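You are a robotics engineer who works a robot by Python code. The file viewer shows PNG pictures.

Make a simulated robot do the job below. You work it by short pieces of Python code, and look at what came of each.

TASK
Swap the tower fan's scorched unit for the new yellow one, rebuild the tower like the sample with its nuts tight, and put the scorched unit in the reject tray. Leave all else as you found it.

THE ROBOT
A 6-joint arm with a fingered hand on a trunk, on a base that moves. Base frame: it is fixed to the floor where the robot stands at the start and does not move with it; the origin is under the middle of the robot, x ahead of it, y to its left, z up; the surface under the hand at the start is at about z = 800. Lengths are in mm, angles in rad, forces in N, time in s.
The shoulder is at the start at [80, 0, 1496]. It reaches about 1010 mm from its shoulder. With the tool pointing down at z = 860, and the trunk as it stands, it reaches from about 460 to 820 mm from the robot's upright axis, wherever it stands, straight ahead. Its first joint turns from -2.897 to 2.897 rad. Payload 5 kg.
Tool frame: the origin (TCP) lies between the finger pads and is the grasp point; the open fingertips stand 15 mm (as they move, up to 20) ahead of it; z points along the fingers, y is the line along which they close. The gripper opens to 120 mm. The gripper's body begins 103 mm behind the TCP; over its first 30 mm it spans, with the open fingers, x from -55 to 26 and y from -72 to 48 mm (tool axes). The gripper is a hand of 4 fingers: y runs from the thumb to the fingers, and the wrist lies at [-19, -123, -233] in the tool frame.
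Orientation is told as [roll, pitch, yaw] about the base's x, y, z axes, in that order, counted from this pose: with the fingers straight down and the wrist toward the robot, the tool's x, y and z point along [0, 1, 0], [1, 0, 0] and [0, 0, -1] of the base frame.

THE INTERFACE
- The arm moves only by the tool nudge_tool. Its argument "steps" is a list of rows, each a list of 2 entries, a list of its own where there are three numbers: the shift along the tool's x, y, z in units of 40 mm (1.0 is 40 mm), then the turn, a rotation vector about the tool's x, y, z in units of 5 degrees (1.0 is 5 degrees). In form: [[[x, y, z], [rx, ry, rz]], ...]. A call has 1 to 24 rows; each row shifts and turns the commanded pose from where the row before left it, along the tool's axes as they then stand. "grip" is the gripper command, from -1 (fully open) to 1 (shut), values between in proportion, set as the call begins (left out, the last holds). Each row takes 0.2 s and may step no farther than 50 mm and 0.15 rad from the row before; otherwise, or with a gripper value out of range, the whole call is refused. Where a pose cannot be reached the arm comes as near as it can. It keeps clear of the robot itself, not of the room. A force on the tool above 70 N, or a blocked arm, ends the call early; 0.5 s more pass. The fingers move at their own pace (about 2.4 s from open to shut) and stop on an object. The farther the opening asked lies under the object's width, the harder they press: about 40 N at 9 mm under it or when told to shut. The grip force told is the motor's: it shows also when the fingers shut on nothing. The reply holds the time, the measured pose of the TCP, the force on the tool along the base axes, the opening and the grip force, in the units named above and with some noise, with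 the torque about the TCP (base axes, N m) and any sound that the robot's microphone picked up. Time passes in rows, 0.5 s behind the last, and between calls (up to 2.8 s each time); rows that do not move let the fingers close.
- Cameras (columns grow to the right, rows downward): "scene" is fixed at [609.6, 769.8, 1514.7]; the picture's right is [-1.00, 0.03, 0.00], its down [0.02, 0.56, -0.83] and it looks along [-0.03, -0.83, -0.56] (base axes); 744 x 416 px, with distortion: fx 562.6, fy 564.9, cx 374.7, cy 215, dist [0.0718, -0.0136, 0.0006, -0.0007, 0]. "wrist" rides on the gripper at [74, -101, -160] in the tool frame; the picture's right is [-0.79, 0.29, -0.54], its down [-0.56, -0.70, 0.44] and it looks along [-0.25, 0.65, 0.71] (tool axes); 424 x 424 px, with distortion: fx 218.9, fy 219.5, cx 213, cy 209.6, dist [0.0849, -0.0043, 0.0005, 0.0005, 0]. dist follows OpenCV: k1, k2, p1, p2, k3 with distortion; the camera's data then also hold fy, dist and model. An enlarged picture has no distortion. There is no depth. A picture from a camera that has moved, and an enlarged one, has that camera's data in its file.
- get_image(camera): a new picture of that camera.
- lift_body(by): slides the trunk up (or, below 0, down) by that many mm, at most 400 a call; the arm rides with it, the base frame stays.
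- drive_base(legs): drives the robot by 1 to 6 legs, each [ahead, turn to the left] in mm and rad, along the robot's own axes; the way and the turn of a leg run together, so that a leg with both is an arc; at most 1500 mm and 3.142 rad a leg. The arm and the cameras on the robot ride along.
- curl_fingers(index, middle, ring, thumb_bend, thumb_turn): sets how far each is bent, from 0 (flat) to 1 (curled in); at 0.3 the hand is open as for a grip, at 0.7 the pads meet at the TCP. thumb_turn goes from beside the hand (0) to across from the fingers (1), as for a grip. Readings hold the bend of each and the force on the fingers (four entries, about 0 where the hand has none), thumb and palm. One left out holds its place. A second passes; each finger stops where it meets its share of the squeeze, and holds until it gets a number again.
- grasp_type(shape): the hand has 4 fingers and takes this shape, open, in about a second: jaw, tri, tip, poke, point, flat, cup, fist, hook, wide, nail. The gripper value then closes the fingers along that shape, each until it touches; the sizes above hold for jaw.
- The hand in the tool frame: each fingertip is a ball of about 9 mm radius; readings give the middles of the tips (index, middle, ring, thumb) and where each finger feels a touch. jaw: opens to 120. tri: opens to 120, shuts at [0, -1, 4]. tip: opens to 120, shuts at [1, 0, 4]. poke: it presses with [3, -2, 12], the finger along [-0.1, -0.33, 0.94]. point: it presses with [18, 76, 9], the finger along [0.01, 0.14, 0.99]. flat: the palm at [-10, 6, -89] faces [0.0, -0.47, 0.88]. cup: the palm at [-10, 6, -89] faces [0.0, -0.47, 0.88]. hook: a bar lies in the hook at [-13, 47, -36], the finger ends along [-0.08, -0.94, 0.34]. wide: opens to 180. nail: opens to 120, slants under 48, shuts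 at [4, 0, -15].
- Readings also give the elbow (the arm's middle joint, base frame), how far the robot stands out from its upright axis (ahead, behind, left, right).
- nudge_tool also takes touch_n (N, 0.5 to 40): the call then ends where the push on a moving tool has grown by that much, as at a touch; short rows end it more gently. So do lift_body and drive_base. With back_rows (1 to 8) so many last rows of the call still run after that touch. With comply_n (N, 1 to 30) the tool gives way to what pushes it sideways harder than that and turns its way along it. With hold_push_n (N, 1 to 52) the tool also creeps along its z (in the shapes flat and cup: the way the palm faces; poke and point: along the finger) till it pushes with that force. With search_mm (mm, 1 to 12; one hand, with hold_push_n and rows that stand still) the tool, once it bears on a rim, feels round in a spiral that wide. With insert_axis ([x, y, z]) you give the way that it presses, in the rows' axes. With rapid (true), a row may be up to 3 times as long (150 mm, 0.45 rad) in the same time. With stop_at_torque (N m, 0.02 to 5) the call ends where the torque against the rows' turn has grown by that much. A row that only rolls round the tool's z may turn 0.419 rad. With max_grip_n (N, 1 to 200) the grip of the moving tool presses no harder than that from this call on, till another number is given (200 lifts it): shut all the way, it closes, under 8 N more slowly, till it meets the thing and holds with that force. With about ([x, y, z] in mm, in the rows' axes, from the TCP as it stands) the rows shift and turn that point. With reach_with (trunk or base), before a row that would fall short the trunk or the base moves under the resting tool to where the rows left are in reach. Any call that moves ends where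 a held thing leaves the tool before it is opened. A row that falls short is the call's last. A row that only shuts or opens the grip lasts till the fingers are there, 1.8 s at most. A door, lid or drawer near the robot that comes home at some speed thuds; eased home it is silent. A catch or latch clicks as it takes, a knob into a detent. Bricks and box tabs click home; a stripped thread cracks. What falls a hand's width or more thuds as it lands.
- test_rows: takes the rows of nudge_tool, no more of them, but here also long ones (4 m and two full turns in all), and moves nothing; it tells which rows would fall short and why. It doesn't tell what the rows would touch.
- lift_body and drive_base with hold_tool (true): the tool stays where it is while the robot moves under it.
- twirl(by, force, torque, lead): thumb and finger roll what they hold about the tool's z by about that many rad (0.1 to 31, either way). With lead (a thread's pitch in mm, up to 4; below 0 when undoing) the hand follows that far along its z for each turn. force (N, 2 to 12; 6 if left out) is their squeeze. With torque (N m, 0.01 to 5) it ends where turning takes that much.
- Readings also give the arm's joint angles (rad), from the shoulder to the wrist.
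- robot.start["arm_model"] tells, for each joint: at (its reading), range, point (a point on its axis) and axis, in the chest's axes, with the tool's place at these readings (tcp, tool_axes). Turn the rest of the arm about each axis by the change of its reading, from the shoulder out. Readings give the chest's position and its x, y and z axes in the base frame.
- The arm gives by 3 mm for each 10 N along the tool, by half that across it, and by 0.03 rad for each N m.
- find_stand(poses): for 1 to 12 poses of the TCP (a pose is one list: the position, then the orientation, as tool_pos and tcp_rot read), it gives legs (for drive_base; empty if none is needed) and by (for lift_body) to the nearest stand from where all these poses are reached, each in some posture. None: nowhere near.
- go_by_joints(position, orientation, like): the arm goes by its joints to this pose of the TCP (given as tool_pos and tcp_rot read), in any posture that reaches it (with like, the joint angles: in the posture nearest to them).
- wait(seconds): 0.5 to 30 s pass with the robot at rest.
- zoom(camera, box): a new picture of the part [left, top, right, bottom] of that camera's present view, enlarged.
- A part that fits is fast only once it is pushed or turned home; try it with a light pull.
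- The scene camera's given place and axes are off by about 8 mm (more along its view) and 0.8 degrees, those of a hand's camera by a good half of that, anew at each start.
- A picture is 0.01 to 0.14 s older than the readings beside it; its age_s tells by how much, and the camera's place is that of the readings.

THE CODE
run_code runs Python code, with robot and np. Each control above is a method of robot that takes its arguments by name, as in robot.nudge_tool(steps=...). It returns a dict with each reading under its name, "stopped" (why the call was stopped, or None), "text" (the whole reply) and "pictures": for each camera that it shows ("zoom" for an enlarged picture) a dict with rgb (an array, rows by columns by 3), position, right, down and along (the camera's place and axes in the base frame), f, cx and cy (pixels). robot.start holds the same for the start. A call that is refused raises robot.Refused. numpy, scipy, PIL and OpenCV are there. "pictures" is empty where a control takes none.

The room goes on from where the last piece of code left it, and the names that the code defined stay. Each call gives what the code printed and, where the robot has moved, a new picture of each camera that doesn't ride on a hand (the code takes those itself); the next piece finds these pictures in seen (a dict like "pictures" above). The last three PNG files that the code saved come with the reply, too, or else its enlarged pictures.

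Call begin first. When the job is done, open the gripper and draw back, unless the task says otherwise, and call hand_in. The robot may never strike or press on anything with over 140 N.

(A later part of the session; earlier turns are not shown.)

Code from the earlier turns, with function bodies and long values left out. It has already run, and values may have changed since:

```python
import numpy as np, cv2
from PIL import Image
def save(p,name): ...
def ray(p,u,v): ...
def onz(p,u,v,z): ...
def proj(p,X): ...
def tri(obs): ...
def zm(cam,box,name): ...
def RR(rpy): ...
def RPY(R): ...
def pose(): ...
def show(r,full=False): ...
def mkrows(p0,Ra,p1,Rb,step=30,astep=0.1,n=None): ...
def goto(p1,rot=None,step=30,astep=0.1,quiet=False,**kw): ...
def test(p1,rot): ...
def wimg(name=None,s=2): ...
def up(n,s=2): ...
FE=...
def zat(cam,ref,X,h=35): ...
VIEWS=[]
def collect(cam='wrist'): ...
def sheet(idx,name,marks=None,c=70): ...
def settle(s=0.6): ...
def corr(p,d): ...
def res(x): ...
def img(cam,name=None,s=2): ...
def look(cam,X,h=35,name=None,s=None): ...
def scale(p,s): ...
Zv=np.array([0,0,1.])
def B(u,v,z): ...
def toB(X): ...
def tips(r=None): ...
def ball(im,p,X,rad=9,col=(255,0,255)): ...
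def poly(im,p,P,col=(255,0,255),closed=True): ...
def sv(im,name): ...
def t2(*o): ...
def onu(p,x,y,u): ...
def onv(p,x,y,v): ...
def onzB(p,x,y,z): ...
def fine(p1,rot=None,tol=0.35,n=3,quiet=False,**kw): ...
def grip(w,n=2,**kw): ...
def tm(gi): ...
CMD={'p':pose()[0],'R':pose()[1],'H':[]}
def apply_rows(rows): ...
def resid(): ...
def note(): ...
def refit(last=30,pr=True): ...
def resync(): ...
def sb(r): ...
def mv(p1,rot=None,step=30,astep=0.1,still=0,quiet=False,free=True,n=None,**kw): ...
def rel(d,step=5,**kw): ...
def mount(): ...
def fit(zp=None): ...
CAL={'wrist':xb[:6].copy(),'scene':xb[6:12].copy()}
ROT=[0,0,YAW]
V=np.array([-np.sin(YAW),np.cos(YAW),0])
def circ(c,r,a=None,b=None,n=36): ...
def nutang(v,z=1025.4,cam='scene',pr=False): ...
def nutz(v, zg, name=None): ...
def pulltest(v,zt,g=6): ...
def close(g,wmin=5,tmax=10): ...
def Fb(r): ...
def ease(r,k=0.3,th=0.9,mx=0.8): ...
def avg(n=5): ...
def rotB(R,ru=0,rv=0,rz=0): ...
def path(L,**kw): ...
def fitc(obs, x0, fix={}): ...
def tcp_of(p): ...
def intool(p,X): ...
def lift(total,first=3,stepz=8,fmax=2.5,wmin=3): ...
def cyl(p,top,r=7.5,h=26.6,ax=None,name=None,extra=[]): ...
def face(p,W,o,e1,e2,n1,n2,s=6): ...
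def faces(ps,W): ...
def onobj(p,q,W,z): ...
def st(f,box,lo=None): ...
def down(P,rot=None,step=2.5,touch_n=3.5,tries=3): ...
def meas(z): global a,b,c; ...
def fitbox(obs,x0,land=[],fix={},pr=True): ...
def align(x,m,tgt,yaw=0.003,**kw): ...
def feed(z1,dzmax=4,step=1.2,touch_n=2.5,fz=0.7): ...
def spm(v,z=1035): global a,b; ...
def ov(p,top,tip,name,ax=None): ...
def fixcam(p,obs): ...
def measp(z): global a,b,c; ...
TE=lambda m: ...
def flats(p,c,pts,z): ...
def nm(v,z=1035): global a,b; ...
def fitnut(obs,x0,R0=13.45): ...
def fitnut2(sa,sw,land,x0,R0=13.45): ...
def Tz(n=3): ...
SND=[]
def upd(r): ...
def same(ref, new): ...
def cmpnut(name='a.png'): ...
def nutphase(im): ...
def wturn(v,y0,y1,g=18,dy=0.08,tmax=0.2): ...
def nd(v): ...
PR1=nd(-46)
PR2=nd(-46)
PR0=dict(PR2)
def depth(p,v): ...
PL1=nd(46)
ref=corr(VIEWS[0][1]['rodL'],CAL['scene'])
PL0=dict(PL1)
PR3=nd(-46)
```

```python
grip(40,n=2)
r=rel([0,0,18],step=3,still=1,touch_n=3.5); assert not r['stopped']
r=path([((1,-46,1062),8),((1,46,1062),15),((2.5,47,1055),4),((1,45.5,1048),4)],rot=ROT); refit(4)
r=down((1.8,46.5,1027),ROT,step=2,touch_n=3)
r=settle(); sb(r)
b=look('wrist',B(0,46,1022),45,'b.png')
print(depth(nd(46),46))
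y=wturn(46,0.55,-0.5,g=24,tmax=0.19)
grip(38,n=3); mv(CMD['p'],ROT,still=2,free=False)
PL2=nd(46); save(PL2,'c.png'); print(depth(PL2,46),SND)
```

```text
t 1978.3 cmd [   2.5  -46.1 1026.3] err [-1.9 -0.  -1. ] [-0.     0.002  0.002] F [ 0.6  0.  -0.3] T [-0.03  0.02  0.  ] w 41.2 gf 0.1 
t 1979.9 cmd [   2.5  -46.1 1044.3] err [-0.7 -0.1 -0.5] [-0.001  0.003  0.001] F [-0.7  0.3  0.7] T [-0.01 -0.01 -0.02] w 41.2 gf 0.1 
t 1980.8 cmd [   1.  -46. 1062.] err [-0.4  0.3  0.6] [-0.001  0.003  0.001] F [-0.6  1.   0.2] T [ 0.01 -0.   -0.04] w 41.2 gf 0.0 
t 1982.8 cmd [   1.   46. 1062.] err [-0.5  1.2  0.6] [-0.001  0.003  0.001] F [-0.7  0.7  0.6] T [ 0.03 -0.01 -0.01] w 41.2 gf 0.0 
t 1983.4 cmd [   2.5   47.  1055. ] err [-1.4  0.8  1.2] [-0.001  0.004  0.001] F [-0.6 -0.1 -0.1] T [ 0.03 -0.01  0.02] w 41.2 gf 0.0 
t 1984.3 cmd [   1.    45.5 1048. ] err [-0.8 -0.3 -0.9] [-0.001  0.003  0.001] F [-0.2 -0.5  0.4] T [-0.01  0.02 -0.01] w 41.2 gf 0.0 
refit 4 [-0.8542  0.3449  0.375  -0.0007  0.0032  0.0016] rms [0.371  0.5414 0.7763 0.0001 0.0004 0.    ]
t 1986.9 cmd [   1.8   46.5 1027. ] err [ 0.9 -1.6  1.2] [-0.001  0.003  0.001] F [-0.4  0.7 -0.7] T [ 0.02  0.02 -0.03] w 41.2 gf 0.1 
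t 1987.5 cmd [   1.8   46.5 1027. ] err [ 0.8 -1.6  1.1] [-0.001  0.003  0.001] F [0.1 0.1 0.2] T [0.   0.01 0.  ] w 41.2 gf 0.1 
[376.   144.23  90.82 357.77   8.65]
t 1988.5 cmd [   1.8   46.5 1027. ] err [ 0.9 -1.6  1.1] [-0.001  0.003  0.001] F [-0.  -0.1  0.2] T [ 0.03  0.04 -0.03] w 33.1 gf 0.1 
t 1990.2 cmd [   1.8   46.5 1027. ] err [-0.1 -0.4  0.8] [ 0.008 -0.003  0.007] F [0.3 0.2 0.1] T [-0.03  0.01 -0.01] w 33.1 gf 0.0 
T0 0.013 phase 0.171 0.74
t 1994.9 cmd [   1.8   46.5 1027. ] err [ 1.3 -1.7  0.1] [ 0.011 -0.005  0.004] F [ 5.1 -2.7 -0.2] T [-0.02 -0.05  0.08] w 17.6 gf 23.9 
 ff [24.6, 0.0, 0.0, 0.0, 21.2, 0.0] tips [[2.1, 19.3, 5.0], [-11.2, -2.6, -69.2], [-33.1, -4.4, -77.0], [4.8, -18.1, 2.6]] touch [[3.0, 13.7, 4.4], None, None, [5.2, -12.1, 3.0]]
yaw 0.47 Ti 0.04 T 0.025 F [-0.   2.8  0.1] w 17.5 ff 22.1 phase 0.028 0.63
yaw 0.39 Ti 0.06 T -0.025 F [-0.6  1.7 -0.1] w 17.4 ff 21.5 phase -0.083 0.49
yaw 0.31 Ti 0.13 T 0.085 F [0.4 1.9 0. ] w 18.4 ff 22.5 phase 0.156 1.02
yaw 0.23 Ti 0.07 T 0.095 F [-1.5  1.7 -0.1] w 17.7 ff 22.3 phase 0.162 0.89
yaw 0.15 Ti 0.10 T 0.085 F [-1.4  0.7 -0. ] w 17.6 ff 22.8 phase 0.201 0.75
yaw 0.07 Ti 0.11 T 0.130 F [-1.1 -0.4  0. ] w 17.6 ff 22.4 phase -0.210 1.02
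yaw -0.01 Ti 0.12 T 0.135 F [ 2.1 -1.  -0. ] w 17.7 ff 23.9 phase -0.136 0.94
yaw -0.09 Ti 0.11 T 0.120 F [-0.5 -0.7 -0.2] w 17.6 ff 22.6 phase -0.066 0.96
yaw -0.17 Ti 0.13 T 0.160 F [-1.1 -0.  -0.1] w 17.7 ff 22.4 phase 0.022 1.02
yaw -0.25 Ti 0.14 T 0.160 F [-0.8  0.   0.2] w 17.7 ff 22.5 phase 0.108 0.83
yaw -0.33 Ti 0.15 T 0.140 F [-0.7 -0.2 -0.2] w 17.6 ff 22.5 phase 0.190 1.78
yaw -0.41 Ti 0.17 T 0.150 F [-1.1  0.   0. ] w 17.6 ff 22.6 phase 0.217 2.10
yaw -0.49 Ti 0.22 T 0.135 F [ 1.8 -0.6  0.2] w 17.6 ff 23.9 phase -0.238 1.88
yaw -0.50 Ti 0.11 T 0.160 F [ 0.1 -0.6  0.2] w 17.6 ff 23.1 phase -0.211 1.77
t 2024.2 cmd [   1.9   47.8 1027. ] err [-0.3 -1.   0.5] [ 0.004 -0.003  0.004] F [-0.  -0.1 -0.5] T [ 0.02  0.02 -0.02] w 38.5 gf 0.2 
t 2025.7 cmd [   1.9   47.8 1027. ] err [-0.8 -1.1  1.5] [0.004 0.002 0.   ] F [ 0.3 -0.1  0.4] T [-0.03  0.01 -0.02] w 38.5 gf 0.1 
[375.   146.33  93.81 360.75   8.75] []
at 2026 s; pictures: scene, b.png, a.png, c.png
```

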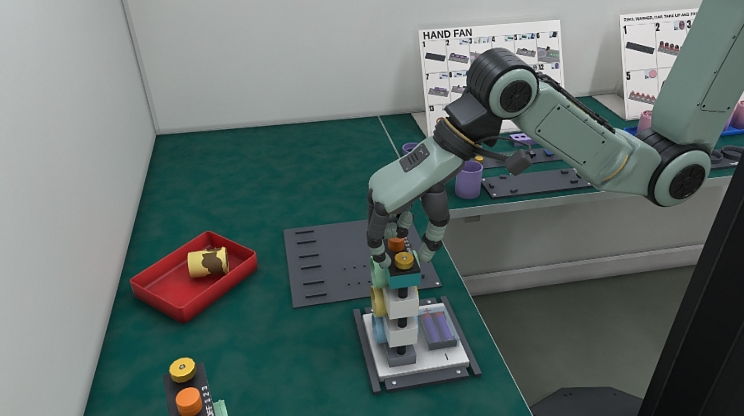

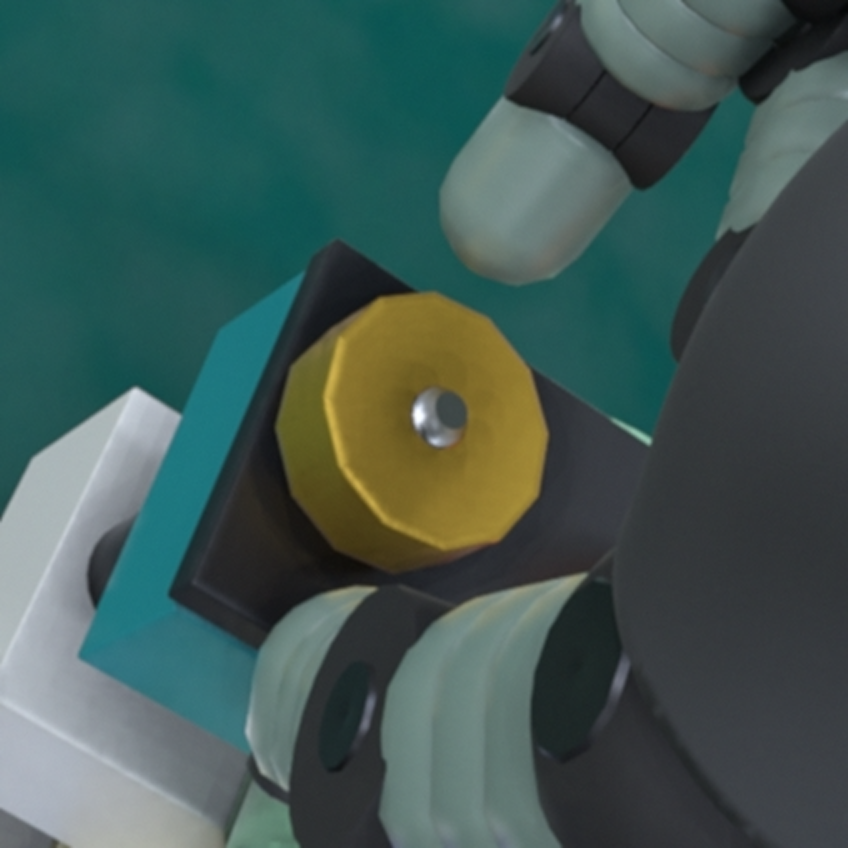

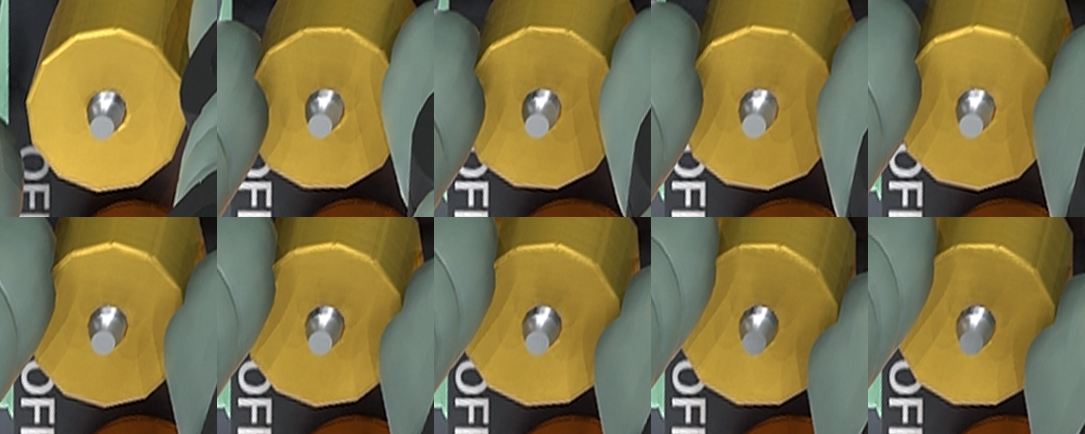

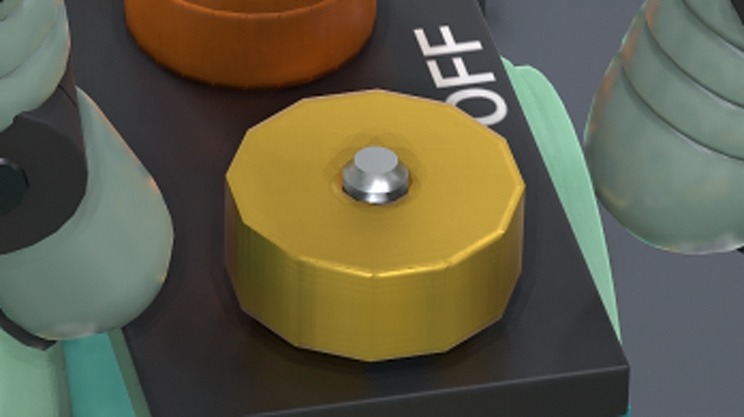

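```python
rel([-0.2,-0.6,-0.7],step=0.5,still=1,free=False)
y=wturn(46,0.3,-0.5,g=24,tmax=0.19)
grip(38,n=3); mv(CMD['p'],ROT,still=2,free=False)
PL3=nd(46); save(PL3,'c.png'); print(depth(PL3,46),SND)
```

```text
t 2026.4 cmd [   1.7   47.2 1026.3] err [-0.2 -0.   1. ] [ 0.004  0.002 -0.002] F [ 0.6 -0.2  0.3] T [-0.01 -0.03  0.  ] w 38.5 gf 0.1 
t 2027.2 cmd [   1.7   47.2 1026.3] err [-0.1  0.2  0.9] [ 0.004  0.002 -0.002] F [0.  0.1 0. ] T [-0.   -0.02 -0.01] w 36.1 gf 0.0 
t 2028.5 cmd [   1.7   47.2 1026.3] err [-0.3 -0.2  1.2] [0.002 0.002 0.005] F [0.1 0.3 0.2] T [-0.01  0.01  0.02] w 36.4 gf 0.0 
T0 0.010 phase -0.188 0.92
t 2033.4 cmd [   1.7   47.2 1026.3] err [ 0.1 -0.2  1. ] [0.003 0.001 0.003] F [ 1.4 -0.1  0.2] T [ 0.   -0.03  0.  ] w 19.5 gf 24.0 
 ff [22.4, 0.0, 0.0, 0.0, 21.2, 0.0] tips [[1.8, 19.5, 5.2], [-11.4, -2.6, -69.4], [-32.8, -5.0, -78.4], [0.6, -18.9, 3.6]] touch [[1.2, 13.4, 4.8], None, None, [1.1, -12.7, 3.0]]
yaw 0.22 Ti 0.09 T 0.085 F [-0.8  0.7  0.1] w 19.9 ff 22.2 phase -0.195 0.85
yaw 0.14 Ti 0.14 T 0.165 F [-0.6  0.2  0. ] w 18.9 ff 22.8 phase -0.106 0.84
yaw 0.06 Ti 0.18 T 0.160 F [-0.1 -1.1  0.2] w 19.0 ff 22.8 phase -0.039 0.91
yaw -0.02 Ti 0.17 T 0.155 F [-1.  -0.5 -0. ] w 19.0 ff 22.3 phase 0.035 0.96
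yaw -0.10 Ti 0.15 T 0.185 F [-0.1 -1.1  0.1] w 19.0 ff 23.5 phase 0.134 0.80
yaw -0.18 Ti 0.17 T 0.155 F [-0.8 -2.1  0.1] w 18.7 ff 22.4 phase 0.205 0.77
yaw -0.26 Ti 0.23 T 0.190 F [-2.6 -0.6  0.2] w 18.7 ff 22.2 phase -0.195 0.54
t 2047.3 cmd [   1.8   45.9 1026.3] err [2.3 0.4 1.3] [ 0.005 -0.002  0.007] F [-0.6 -0.  -0.3] T [-0.01  0.03 -0.01] w 39.7 gf 0.1 
t 2048.4 cmd [   1.8   45.9 1026.3] err [ 0.7 -0.3  1.9] [ 0.002 -0.003  0.007] F [0.  0.3 0.1] T [-0.01  0.02  0.01] w 39.7 gf 0.0 
[375.   146.08  94.22 360.96   8.81] []
at 2048 s; pictures: scene, a.png, c.png
```

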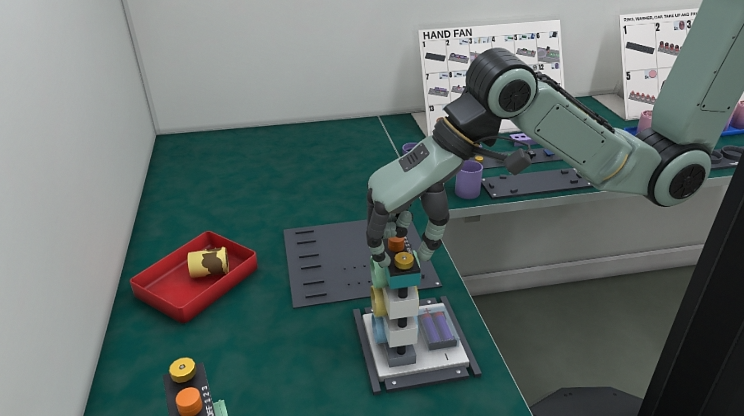

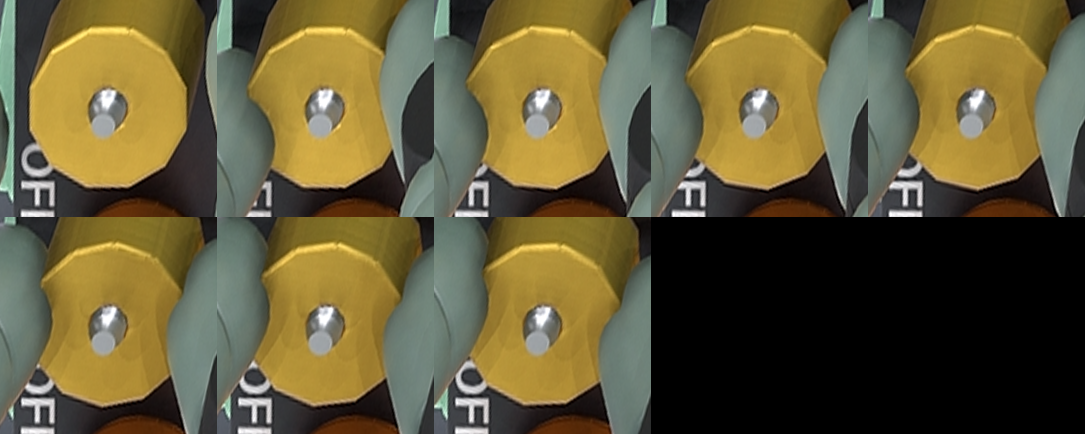

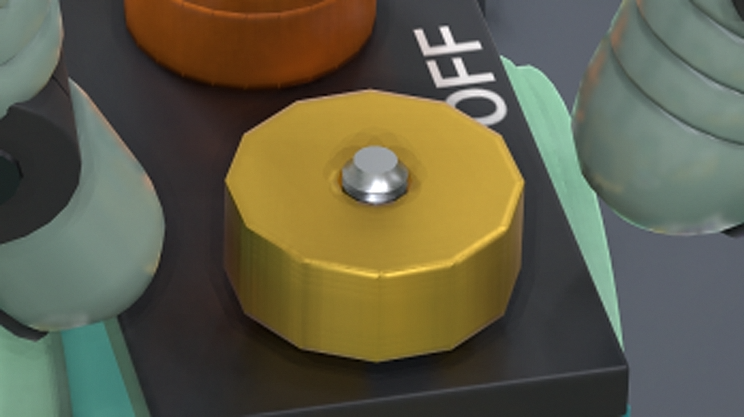

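```python
grip(42,n=2)
r=rel([0,0,18],step=3,still=1,touch_n=3.5); assert not r['stopped']
r=mv(B(0,46,1085),ROT,step=10,still=1)
print('L',depth(nd(46),46))
r=mv(B(-130,40,1085),ROT,step=20,still=1)
print('R',depth(nd(-46),-46))
test(B(-140,30,960),ROT)
r=mv(B(-140,30,960),ROT,step=15,still=2,touch_n=5)
a=look('scene',B(0,0,925),75,'a.png'); b=look('wrist',B(-10,0,930),85,'b.png'); c=img('wrist','c.png')
```

```text
t 2049.0 cmd [   1.8   45.9 1026.3] err [ 0.6 -0.1  1.9] [ 0.003 -0.002  0.006] F [ 0.5 -0.   0.2] T [ 0.    0.02 -0.04] w 42.1 gf 0.1 
t 2050.6 cmd [   1.8   45.9 1044.3] err [ 1.6 -2.1  0.2] [ 0.003 -0.002  0.006] F [-0.4 -0.4  0.6] T [0.02 0.01 0.  ] w 42.1 gf 0.1 
t 2052.0 cmd [   0.   46. 1085.] err [ 0.7 -1.7  1.1] [ 0.003 -0.002  0.006] F [ 0.3  0.7 -1. ] T [-0.03  0.01  0.  ] w 42.2 gf 0.0 
L [375.   146.21  94.08 360.96   8.79]
t 2053.9 cmd [-130.   40. 1085.] err [ 3.7 -3.1 -0.5] [ 0.004 -0.003  0.006] F [-0.1 -0.3 -0.8] T [ 0.01 -0.02 -0.01] w 42.2 gf 0.1 
R [375.   148.23 106.99 343.62   9.08]
would fall short: row 5, 6, 7, 8 (row 5: the arm would meet the robot's body; short by 7.0 mm and 0.0 rad; the last pose is in reach with the trunk moved by -100.0 mm; with reach_with the robot looks for a place from which the rows are in reach)
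fingertips at the last pose, as now bent (base frame): [[439.0, 110.0, 955.0], [408.0, 93.0, 1016.0], [408.0, 71.0, 1026.0], [379.0, 100.0, 957.0]]
t 2057.3 cmd [-140.   30.  960.] err [ 8.6  2.3 49.8] [ 0.003 -0.002  0.006] F [-0.3  0.2  0.3] T [ 0.    0.   -0.03] w 42.2 gf 0.1
at 2057 s; pictures: scene, a.png, b.png, c.png
```

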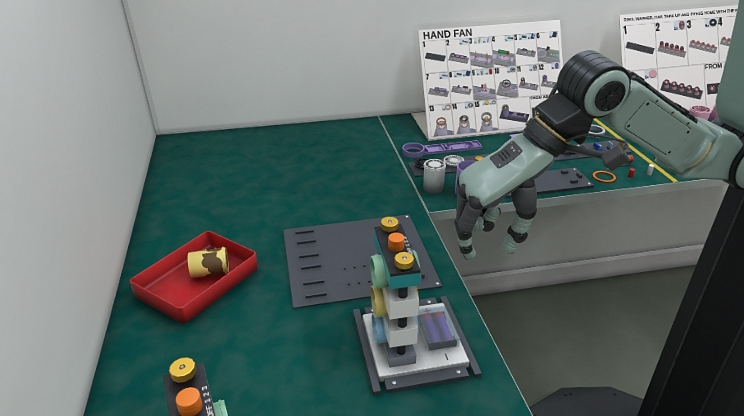

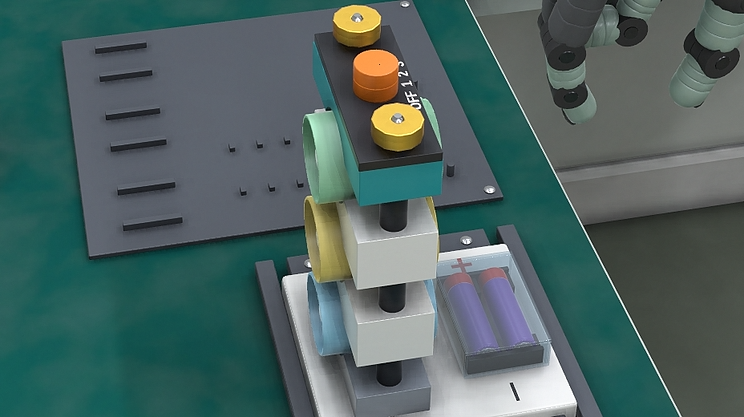

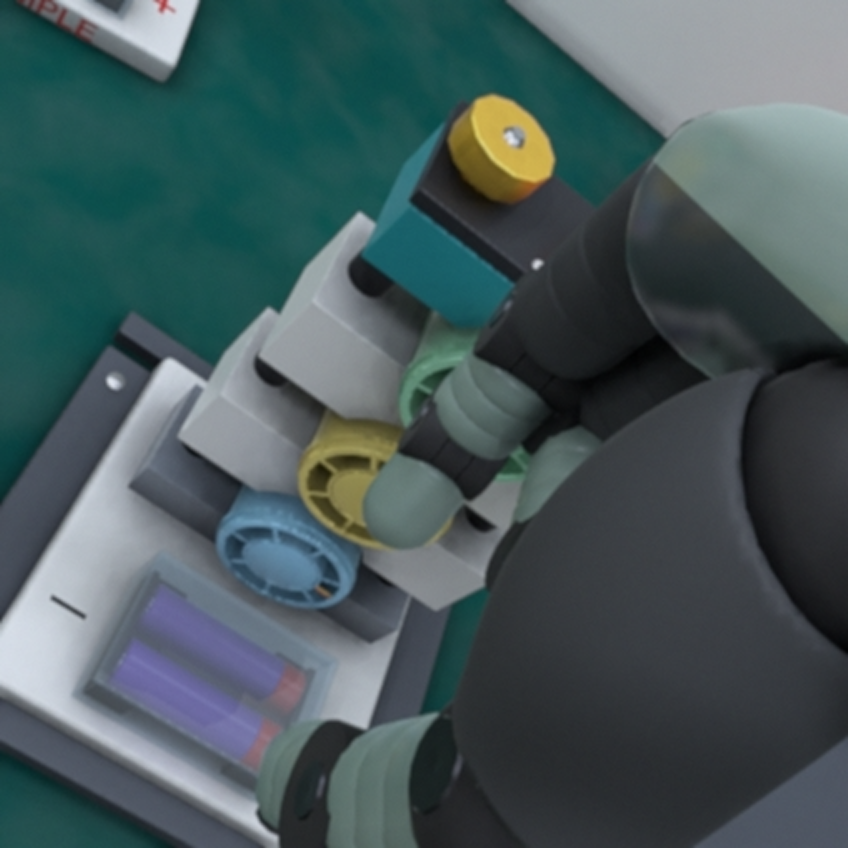

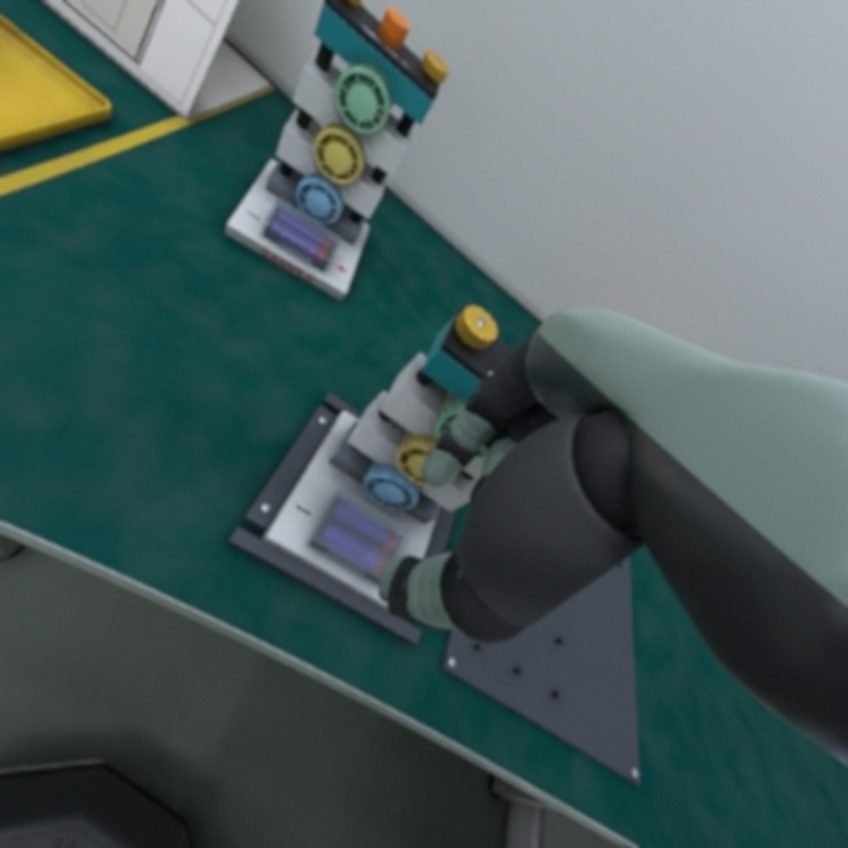

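```python
resync()
r=mv(B(-128,32,1040),ROT,step=10,still=1)
test(B(-115,-90,1040),ROT)
r=mv(B(-115,-90,1040),ROT,step=15,still=2,touch_n=5)
b=look('wrist',B(-10,0,930),80); 
Xs=FE['splus']; print(toB(Xs))
c=look('wrist',Xs+np.array([40,50,110]),60)
def upright(p,X):
    u0=proj(p,X); u1=proj(p,X+[0,0,50]); d=u1-u0; ang=np.degrees(np.arctan2(d[0],-d[1]))
    return np.array(Image.fromarray(p['rgb']).rotate(ang,Image.BICUBIC))
sv(np.hstack([upright(b,B(-10,0,930)),upright(c,Xs+np.array([40,50,110]))]),'a.png')
d=look('scene',np.array([905,-102,825.]),55,'b.png'); e=img('wrist','c.png')
```

```text
t 2058.4 cmd [-128.   32. 1040.] err [-0.4  0.3 -1.9] [ 0.002 -0.004 -0.004] F [-0.7 -1.3 -0.2] T [0.01 0.01 0.  ] w 42.2 gf 0.1 
every row is in reach
fingertips at the last pose, as now bent (base frame): [[485.0, -6.0, 1036.0], [454.0, -23.0, 1097.0], [454.0, -45.0, 1107.0], [425.0, -16.0, 1038.0]]
t 2063.9 cmd [-115.  -90. 1040.] err [-1.   0.9 -1.6] [ 0.002 -0.004 -0.004] F [-0.2  0.1 -0.1] T [-0.01 -0.01  0.02] w 42.2 gf 0.1 
[220.1226735  162.52027032 816.69337944]
at 2064 s; pictures: scene, a.png, b.png, c.png
```

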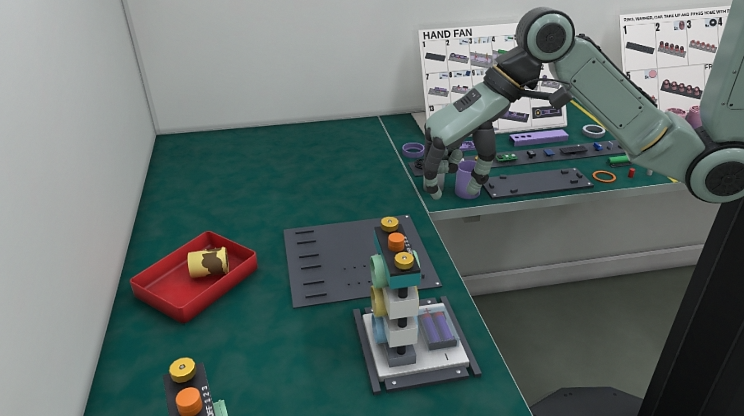

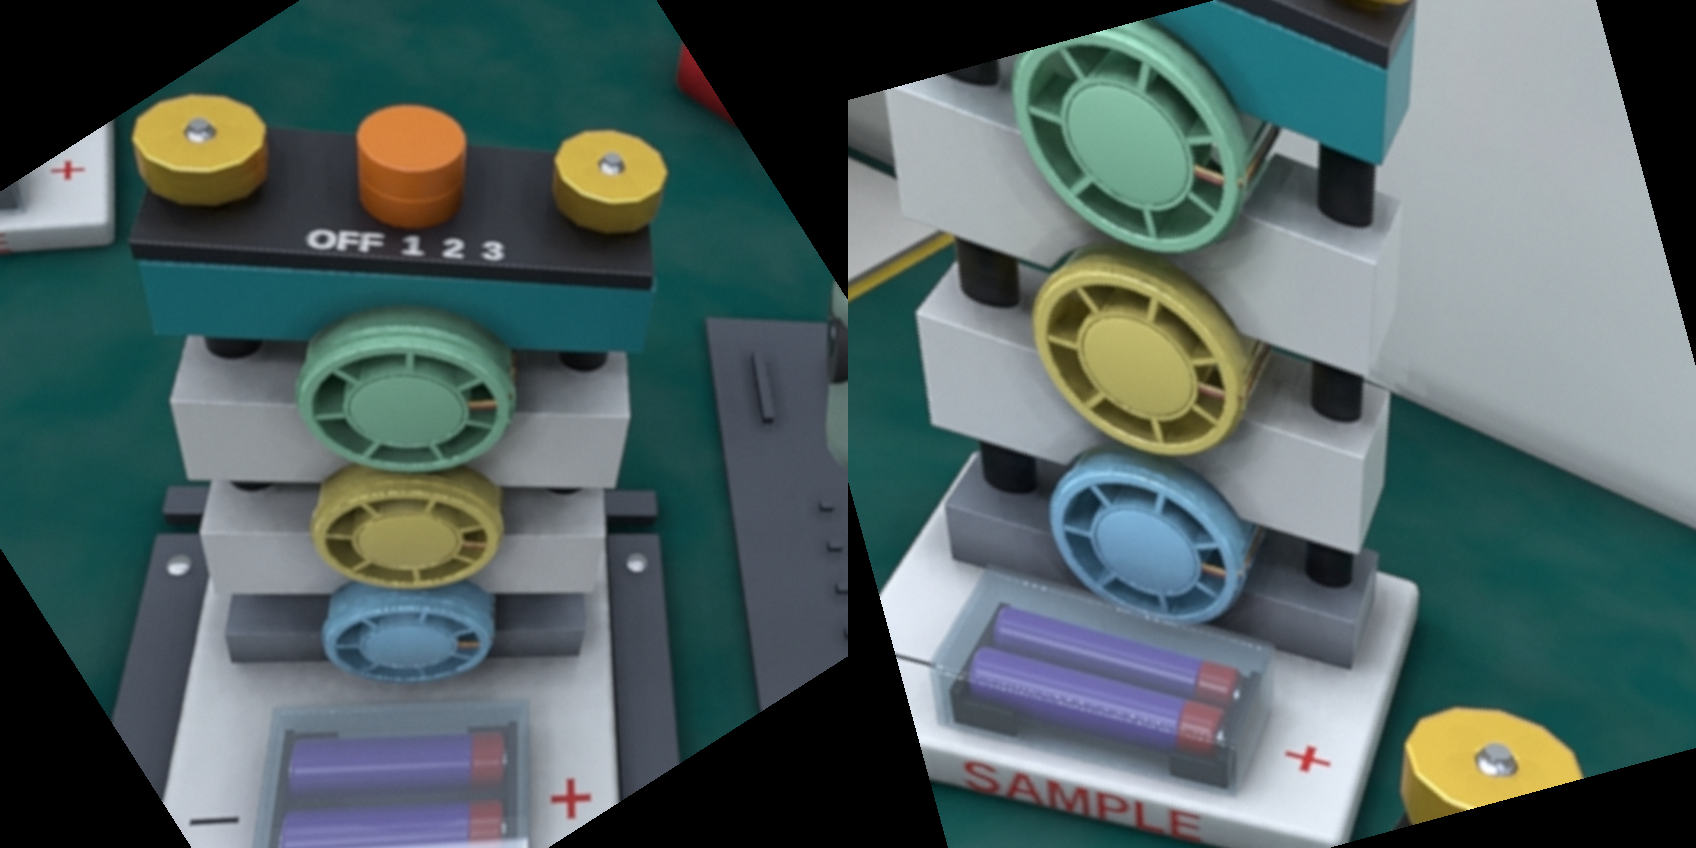

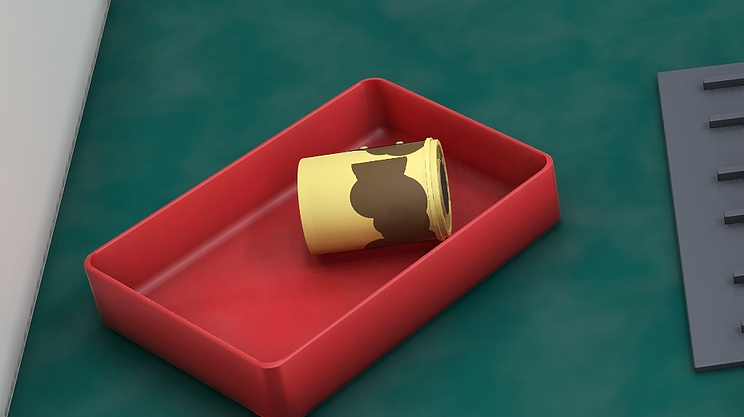

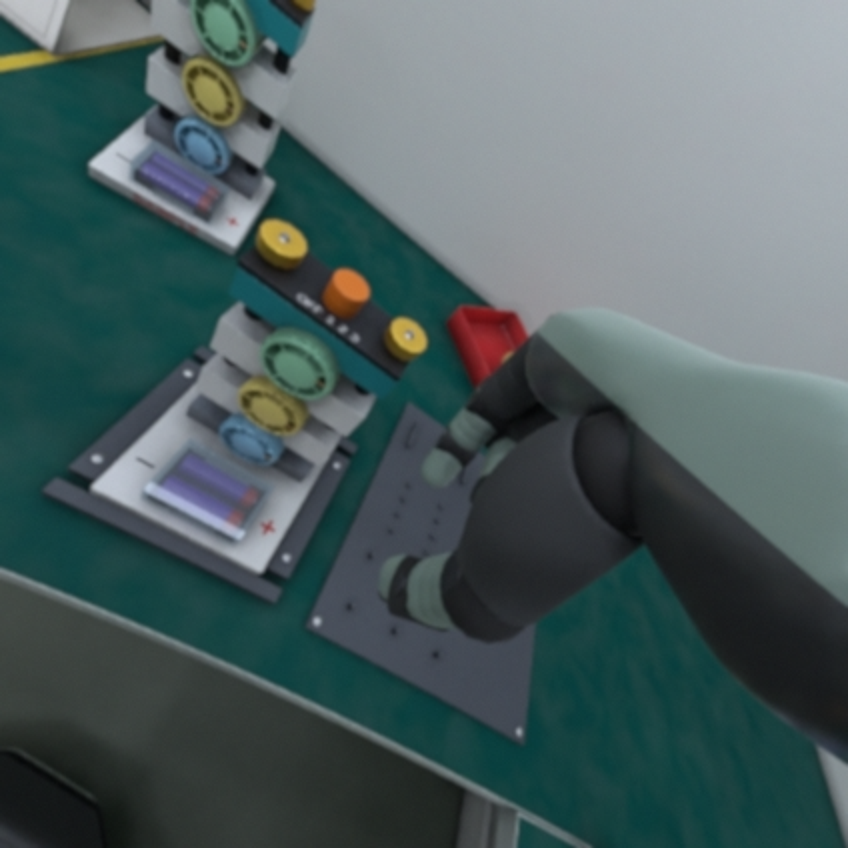

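```python
r=mv(B(-90,-170,1110),ROT,step=15,still=1,touch_n=5)
upd(robot.grasp_type(shape='jaw')); r=grip(120,n=8,max_grip_n=200)
r=settle(15); sb(r)
print('L',depth(nd(46),46),'as found',depth(PL0,46)); print('R',depth(nd(-46),-46),'as found',depth(PR0,-46)); print(SND)
s0=robot.start['pictures']['scene']['rgb']; s1=robot.get_image(camera='scene')['pictures']['scene']['rgb']
Image.fromarray(np.vstack([s0,s1])).resize((1116,1248),Image.BICUBIC).save('a.png')
b=look('scene',B(0,0,915),80,'b.png')
```

```text
t 2068.7 cmd [ -90. -170. 1110.] err [-0.4 -0.2 -0.9] [ 0.002 -0.004 -0.002] F [-0.2 -0.5 -0.1] T [-0.01  0.    0.01] w 42.2 gf 0.0 
t 2071.4 cmd [ -90. -170. 1110.] err [-0.5 -0.1 -1.1] [ 0.002 -0.004 -0.004] F [-0.2 -0.   0. ] T [ 0.03  0.02 -0.03] w 114.4 gf 0.1 
t 2086.4 cmd [ -90. -170. 1110.] err [-0.5 -0.  -1.1] [ 0.002 -0.004 -0.004] F [-0.1  0.1  0. ] T [-0.01 -0.02  0.  ] w 114.4 gf 0.1 
L [375.   146.36  93.73 360.98   8.75] as found [371.   141.94  86.98 356.49   8.62]
R [375.   148.41 106.82 343.69   9.05] as found [370.   145.08 101.89 340.4    8.96]
[]
at 2086 s; pictures: scene, a.png, b.png
```

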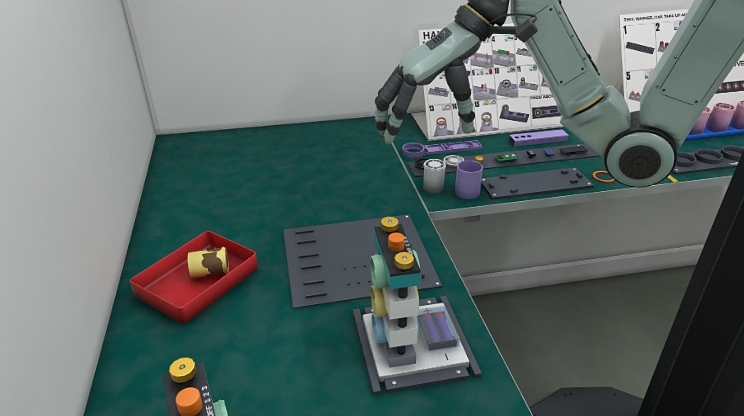

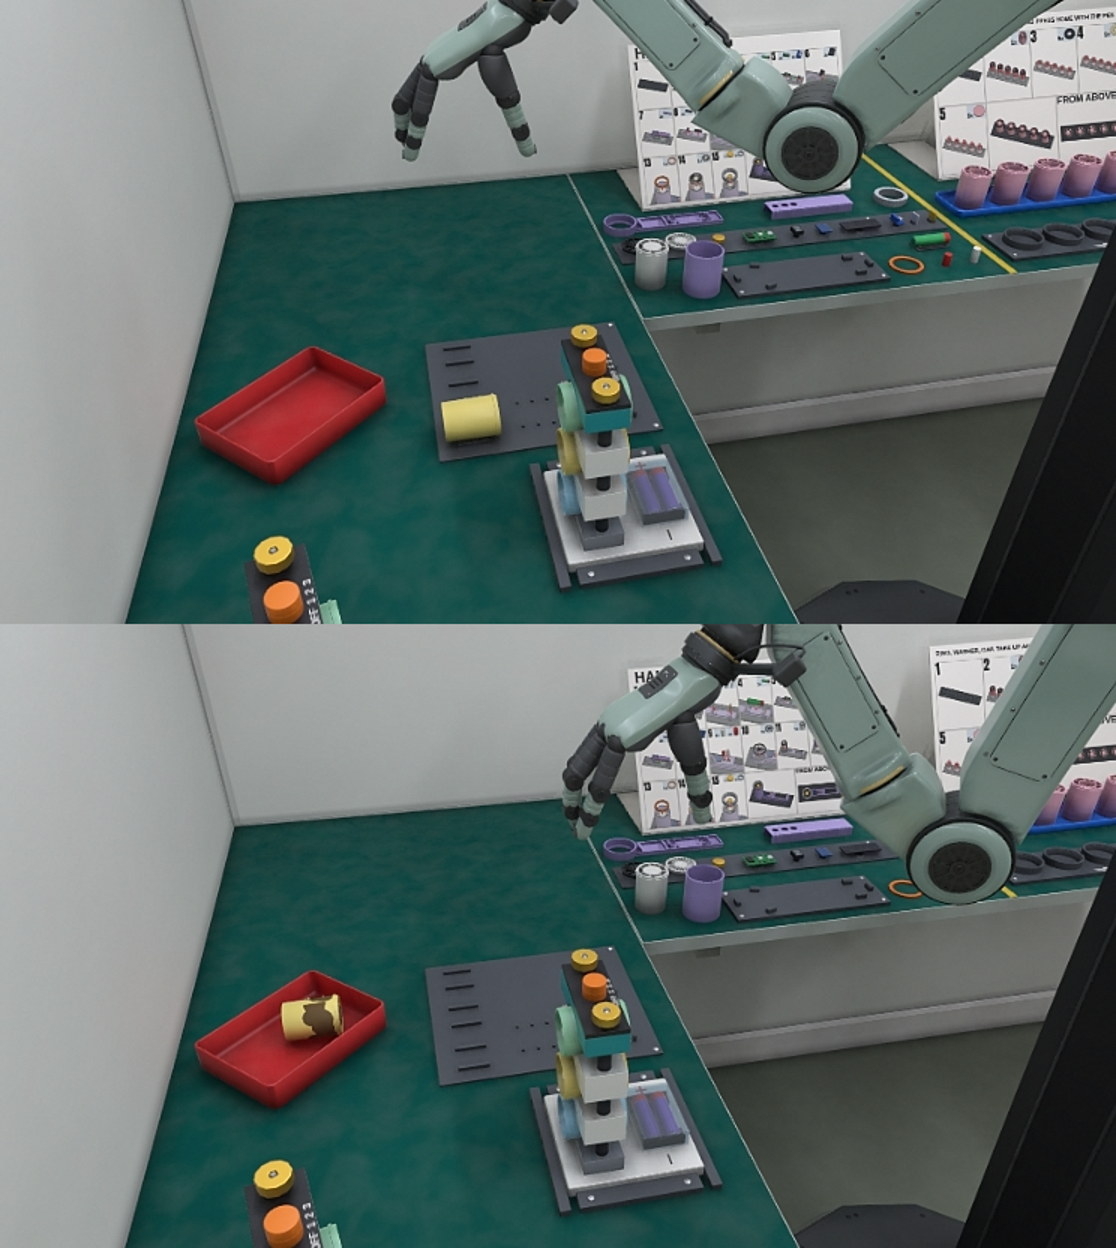

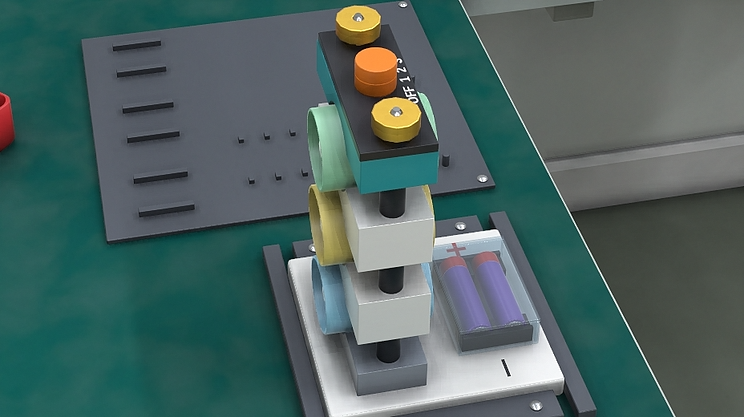

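```python
A0=[nd(46),nd(-46)]
settle(30); settle(15)
A1=[nd(46),nd(-46)]
for p,q,v in zip(A0,A1,(46,-46)): print(depth(p,v),depth(q,v))
sv(np.vstack([np.hstack([p['rgb'][60:380,200:560] for p in L]) for L in((PL3,A0[0],A1[0]),(PR3,A0[1],A1[1]))]),'a.png')
b=look('scene',B(0,0,915),62,'b.png')
```

```text
[375.   146.38  93.68 361.     8.75] [375.   146.4   93.74 361.01   8.75]
[375.   148.41 106.87 343.51   9.04] [375.   148.4  106.87 343.67   9.05]
at 2131 s; pictures: scene, a.png, b.png
```

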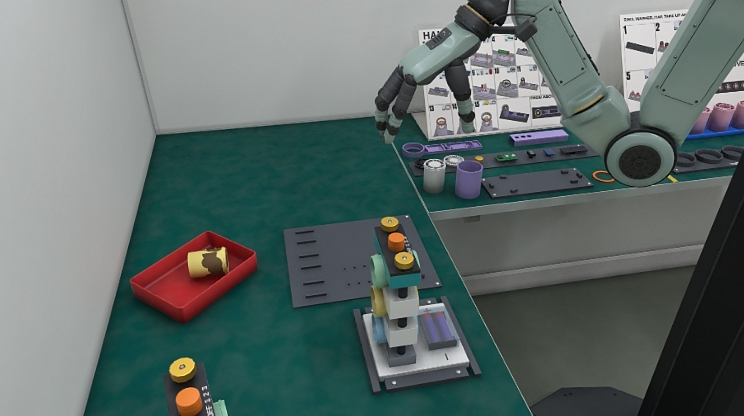

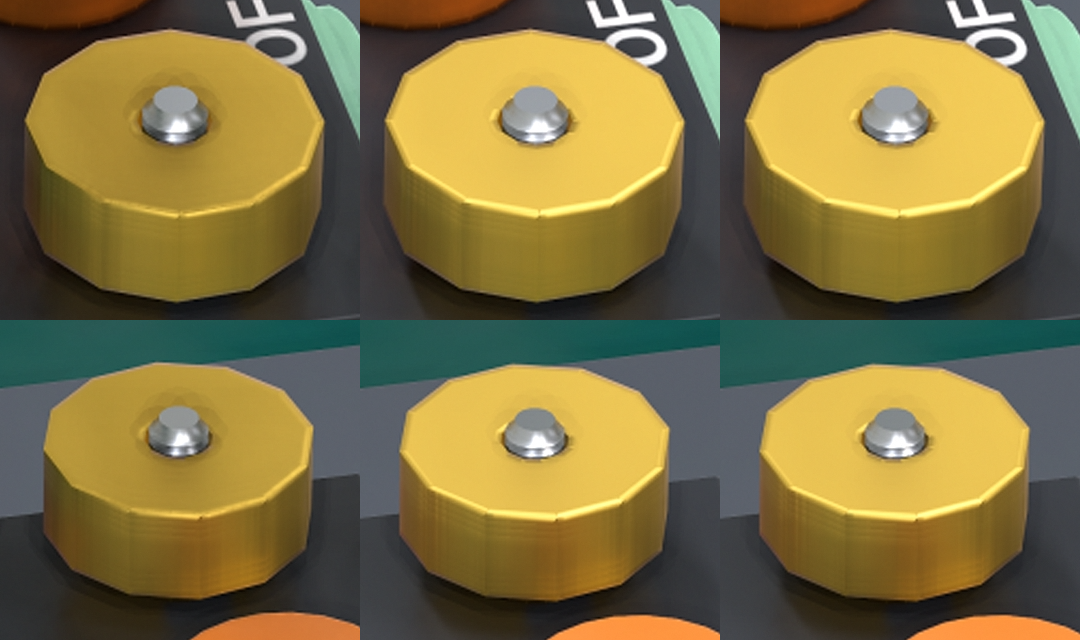

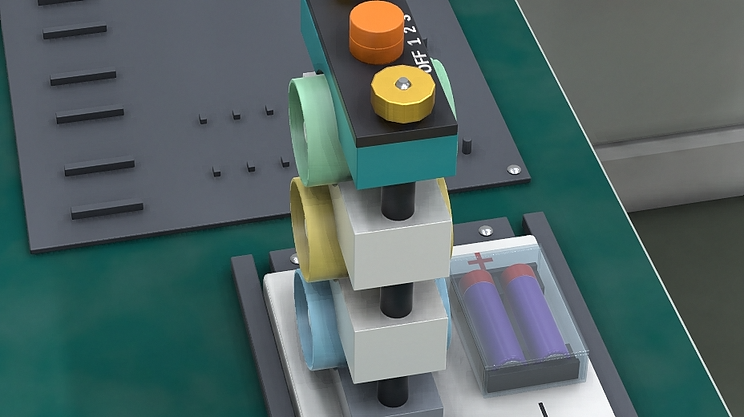

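```python
a=look('scene',B(20,0,915),52,'a.png')
im=a['rgb'].copy()
for z in(850.5,909.5,968.5): poly(im,a,circ(B(33,0,z),24.3,V,Zv,60))
sv(cv2.resize(im[:,200:620],None,fx=2,fy=2,interpolation=cv2.INTER_CUBIC),'a.png')
```

```text
at 2131 s; pictures: a.png
```

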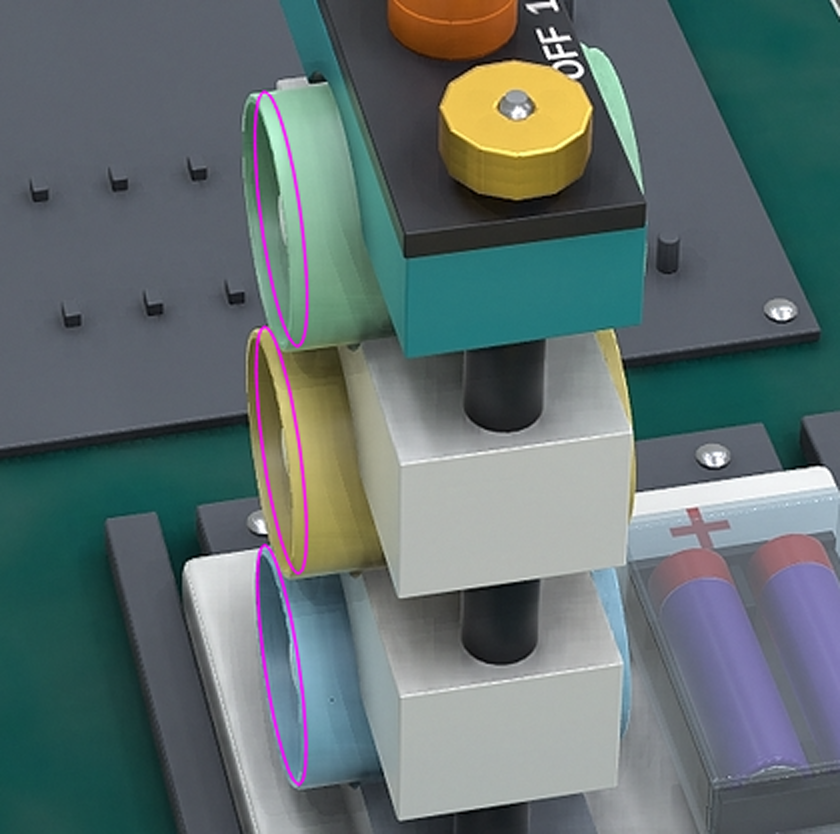

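```python
for k in ['z1','z2','z3','z4','z5','z6','Z1','Z2','Z3','Z4','Z5','Z6','Z7']:
    p=globals()[k]; print(k,p['position'].round(),round(p['f']),p['rgb'].shape,proj(p,B(33,0,909)).round(),proj(p,B(33,0,968)).round())
cands=[globals()[k] for k in ['z1','z2','z3','z4','z5','z6'] if globals()[k]['position'][1]>700 and 0<proj(globals()[k],B(33,0,909))[0]<744 and 0<proj(globals()[k],B(33,0,909))[1]<417]
ref=corr(max(cands,key=lambda p:p['f']),CAL['scene'])
new=look('scene',B(0,0,915),60)
o=same(new,ref); n=new['rgb'].copy()
for im in(o,n):
    for z in(850.5,909.5,968.5): poly(im,new,circ(B(33,0,z),24.3,V,Zv,60))
sv(cv2.resize(np.hstack([o[:,250:500],n[:,250:500]]),None,fx=2.5,fy=2.5,interpolation=cv2.INTER_CUBIC),'a.png')
```

```text
z1 [ 610.  770. 1515.] 2481 (417, 744, 3) [263. 410.] [263. 283.]
z2 [ 610.  770. 1515.] 1983 (417, 744, 3) [232.  65.] [232. -37.]
z3 [ 610.  770. 1515.] 2145 (417, 744, 3) [515. 355.] [515. 244.]
z4 [ 610.  770. 1515.] 1693 (417, 744, 3) [-29. 859.] [-29. 772.]
z5 [ 610.  770. 1515.] 1471 (417, 744, 3) [-39. 555.] [-39. 480.]
z6 [ 610.  770. 1515.] 1837 (417, 744, 3) [-495.  957.] [-495.  863.]
Z1 [ 468.  164. 1294.] 547 (424, 424, 3) [316. 605.] [345. 584.]
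Z2 [ 468.  164. 1294.] 639 (424, 424, 3) [183. 105.] [217.  81.]
Z3 [ 468.  164. 1294.] 1016 (424, 424, 3) [503. 935.] [558. 897.]
Z4 [ 300.  -72. 1049.] 480 (424, 424, 3) [216. 228.] [261. 157.]
Z5 [ 300.  -72. 1049.] 949 (424, 424, 3) [208. 251.] [296. 111.]
Z6 [ 300.  -72. 1049.] 1330 (424, 424, 3) [-177. -300.] [ -54. -495.]
Z7 [ 300.  -72. 1049.] 473 (424, 424, 3) [  93. -118.] [ 137. -187.]
at 2131 s; pictures: a.png
```

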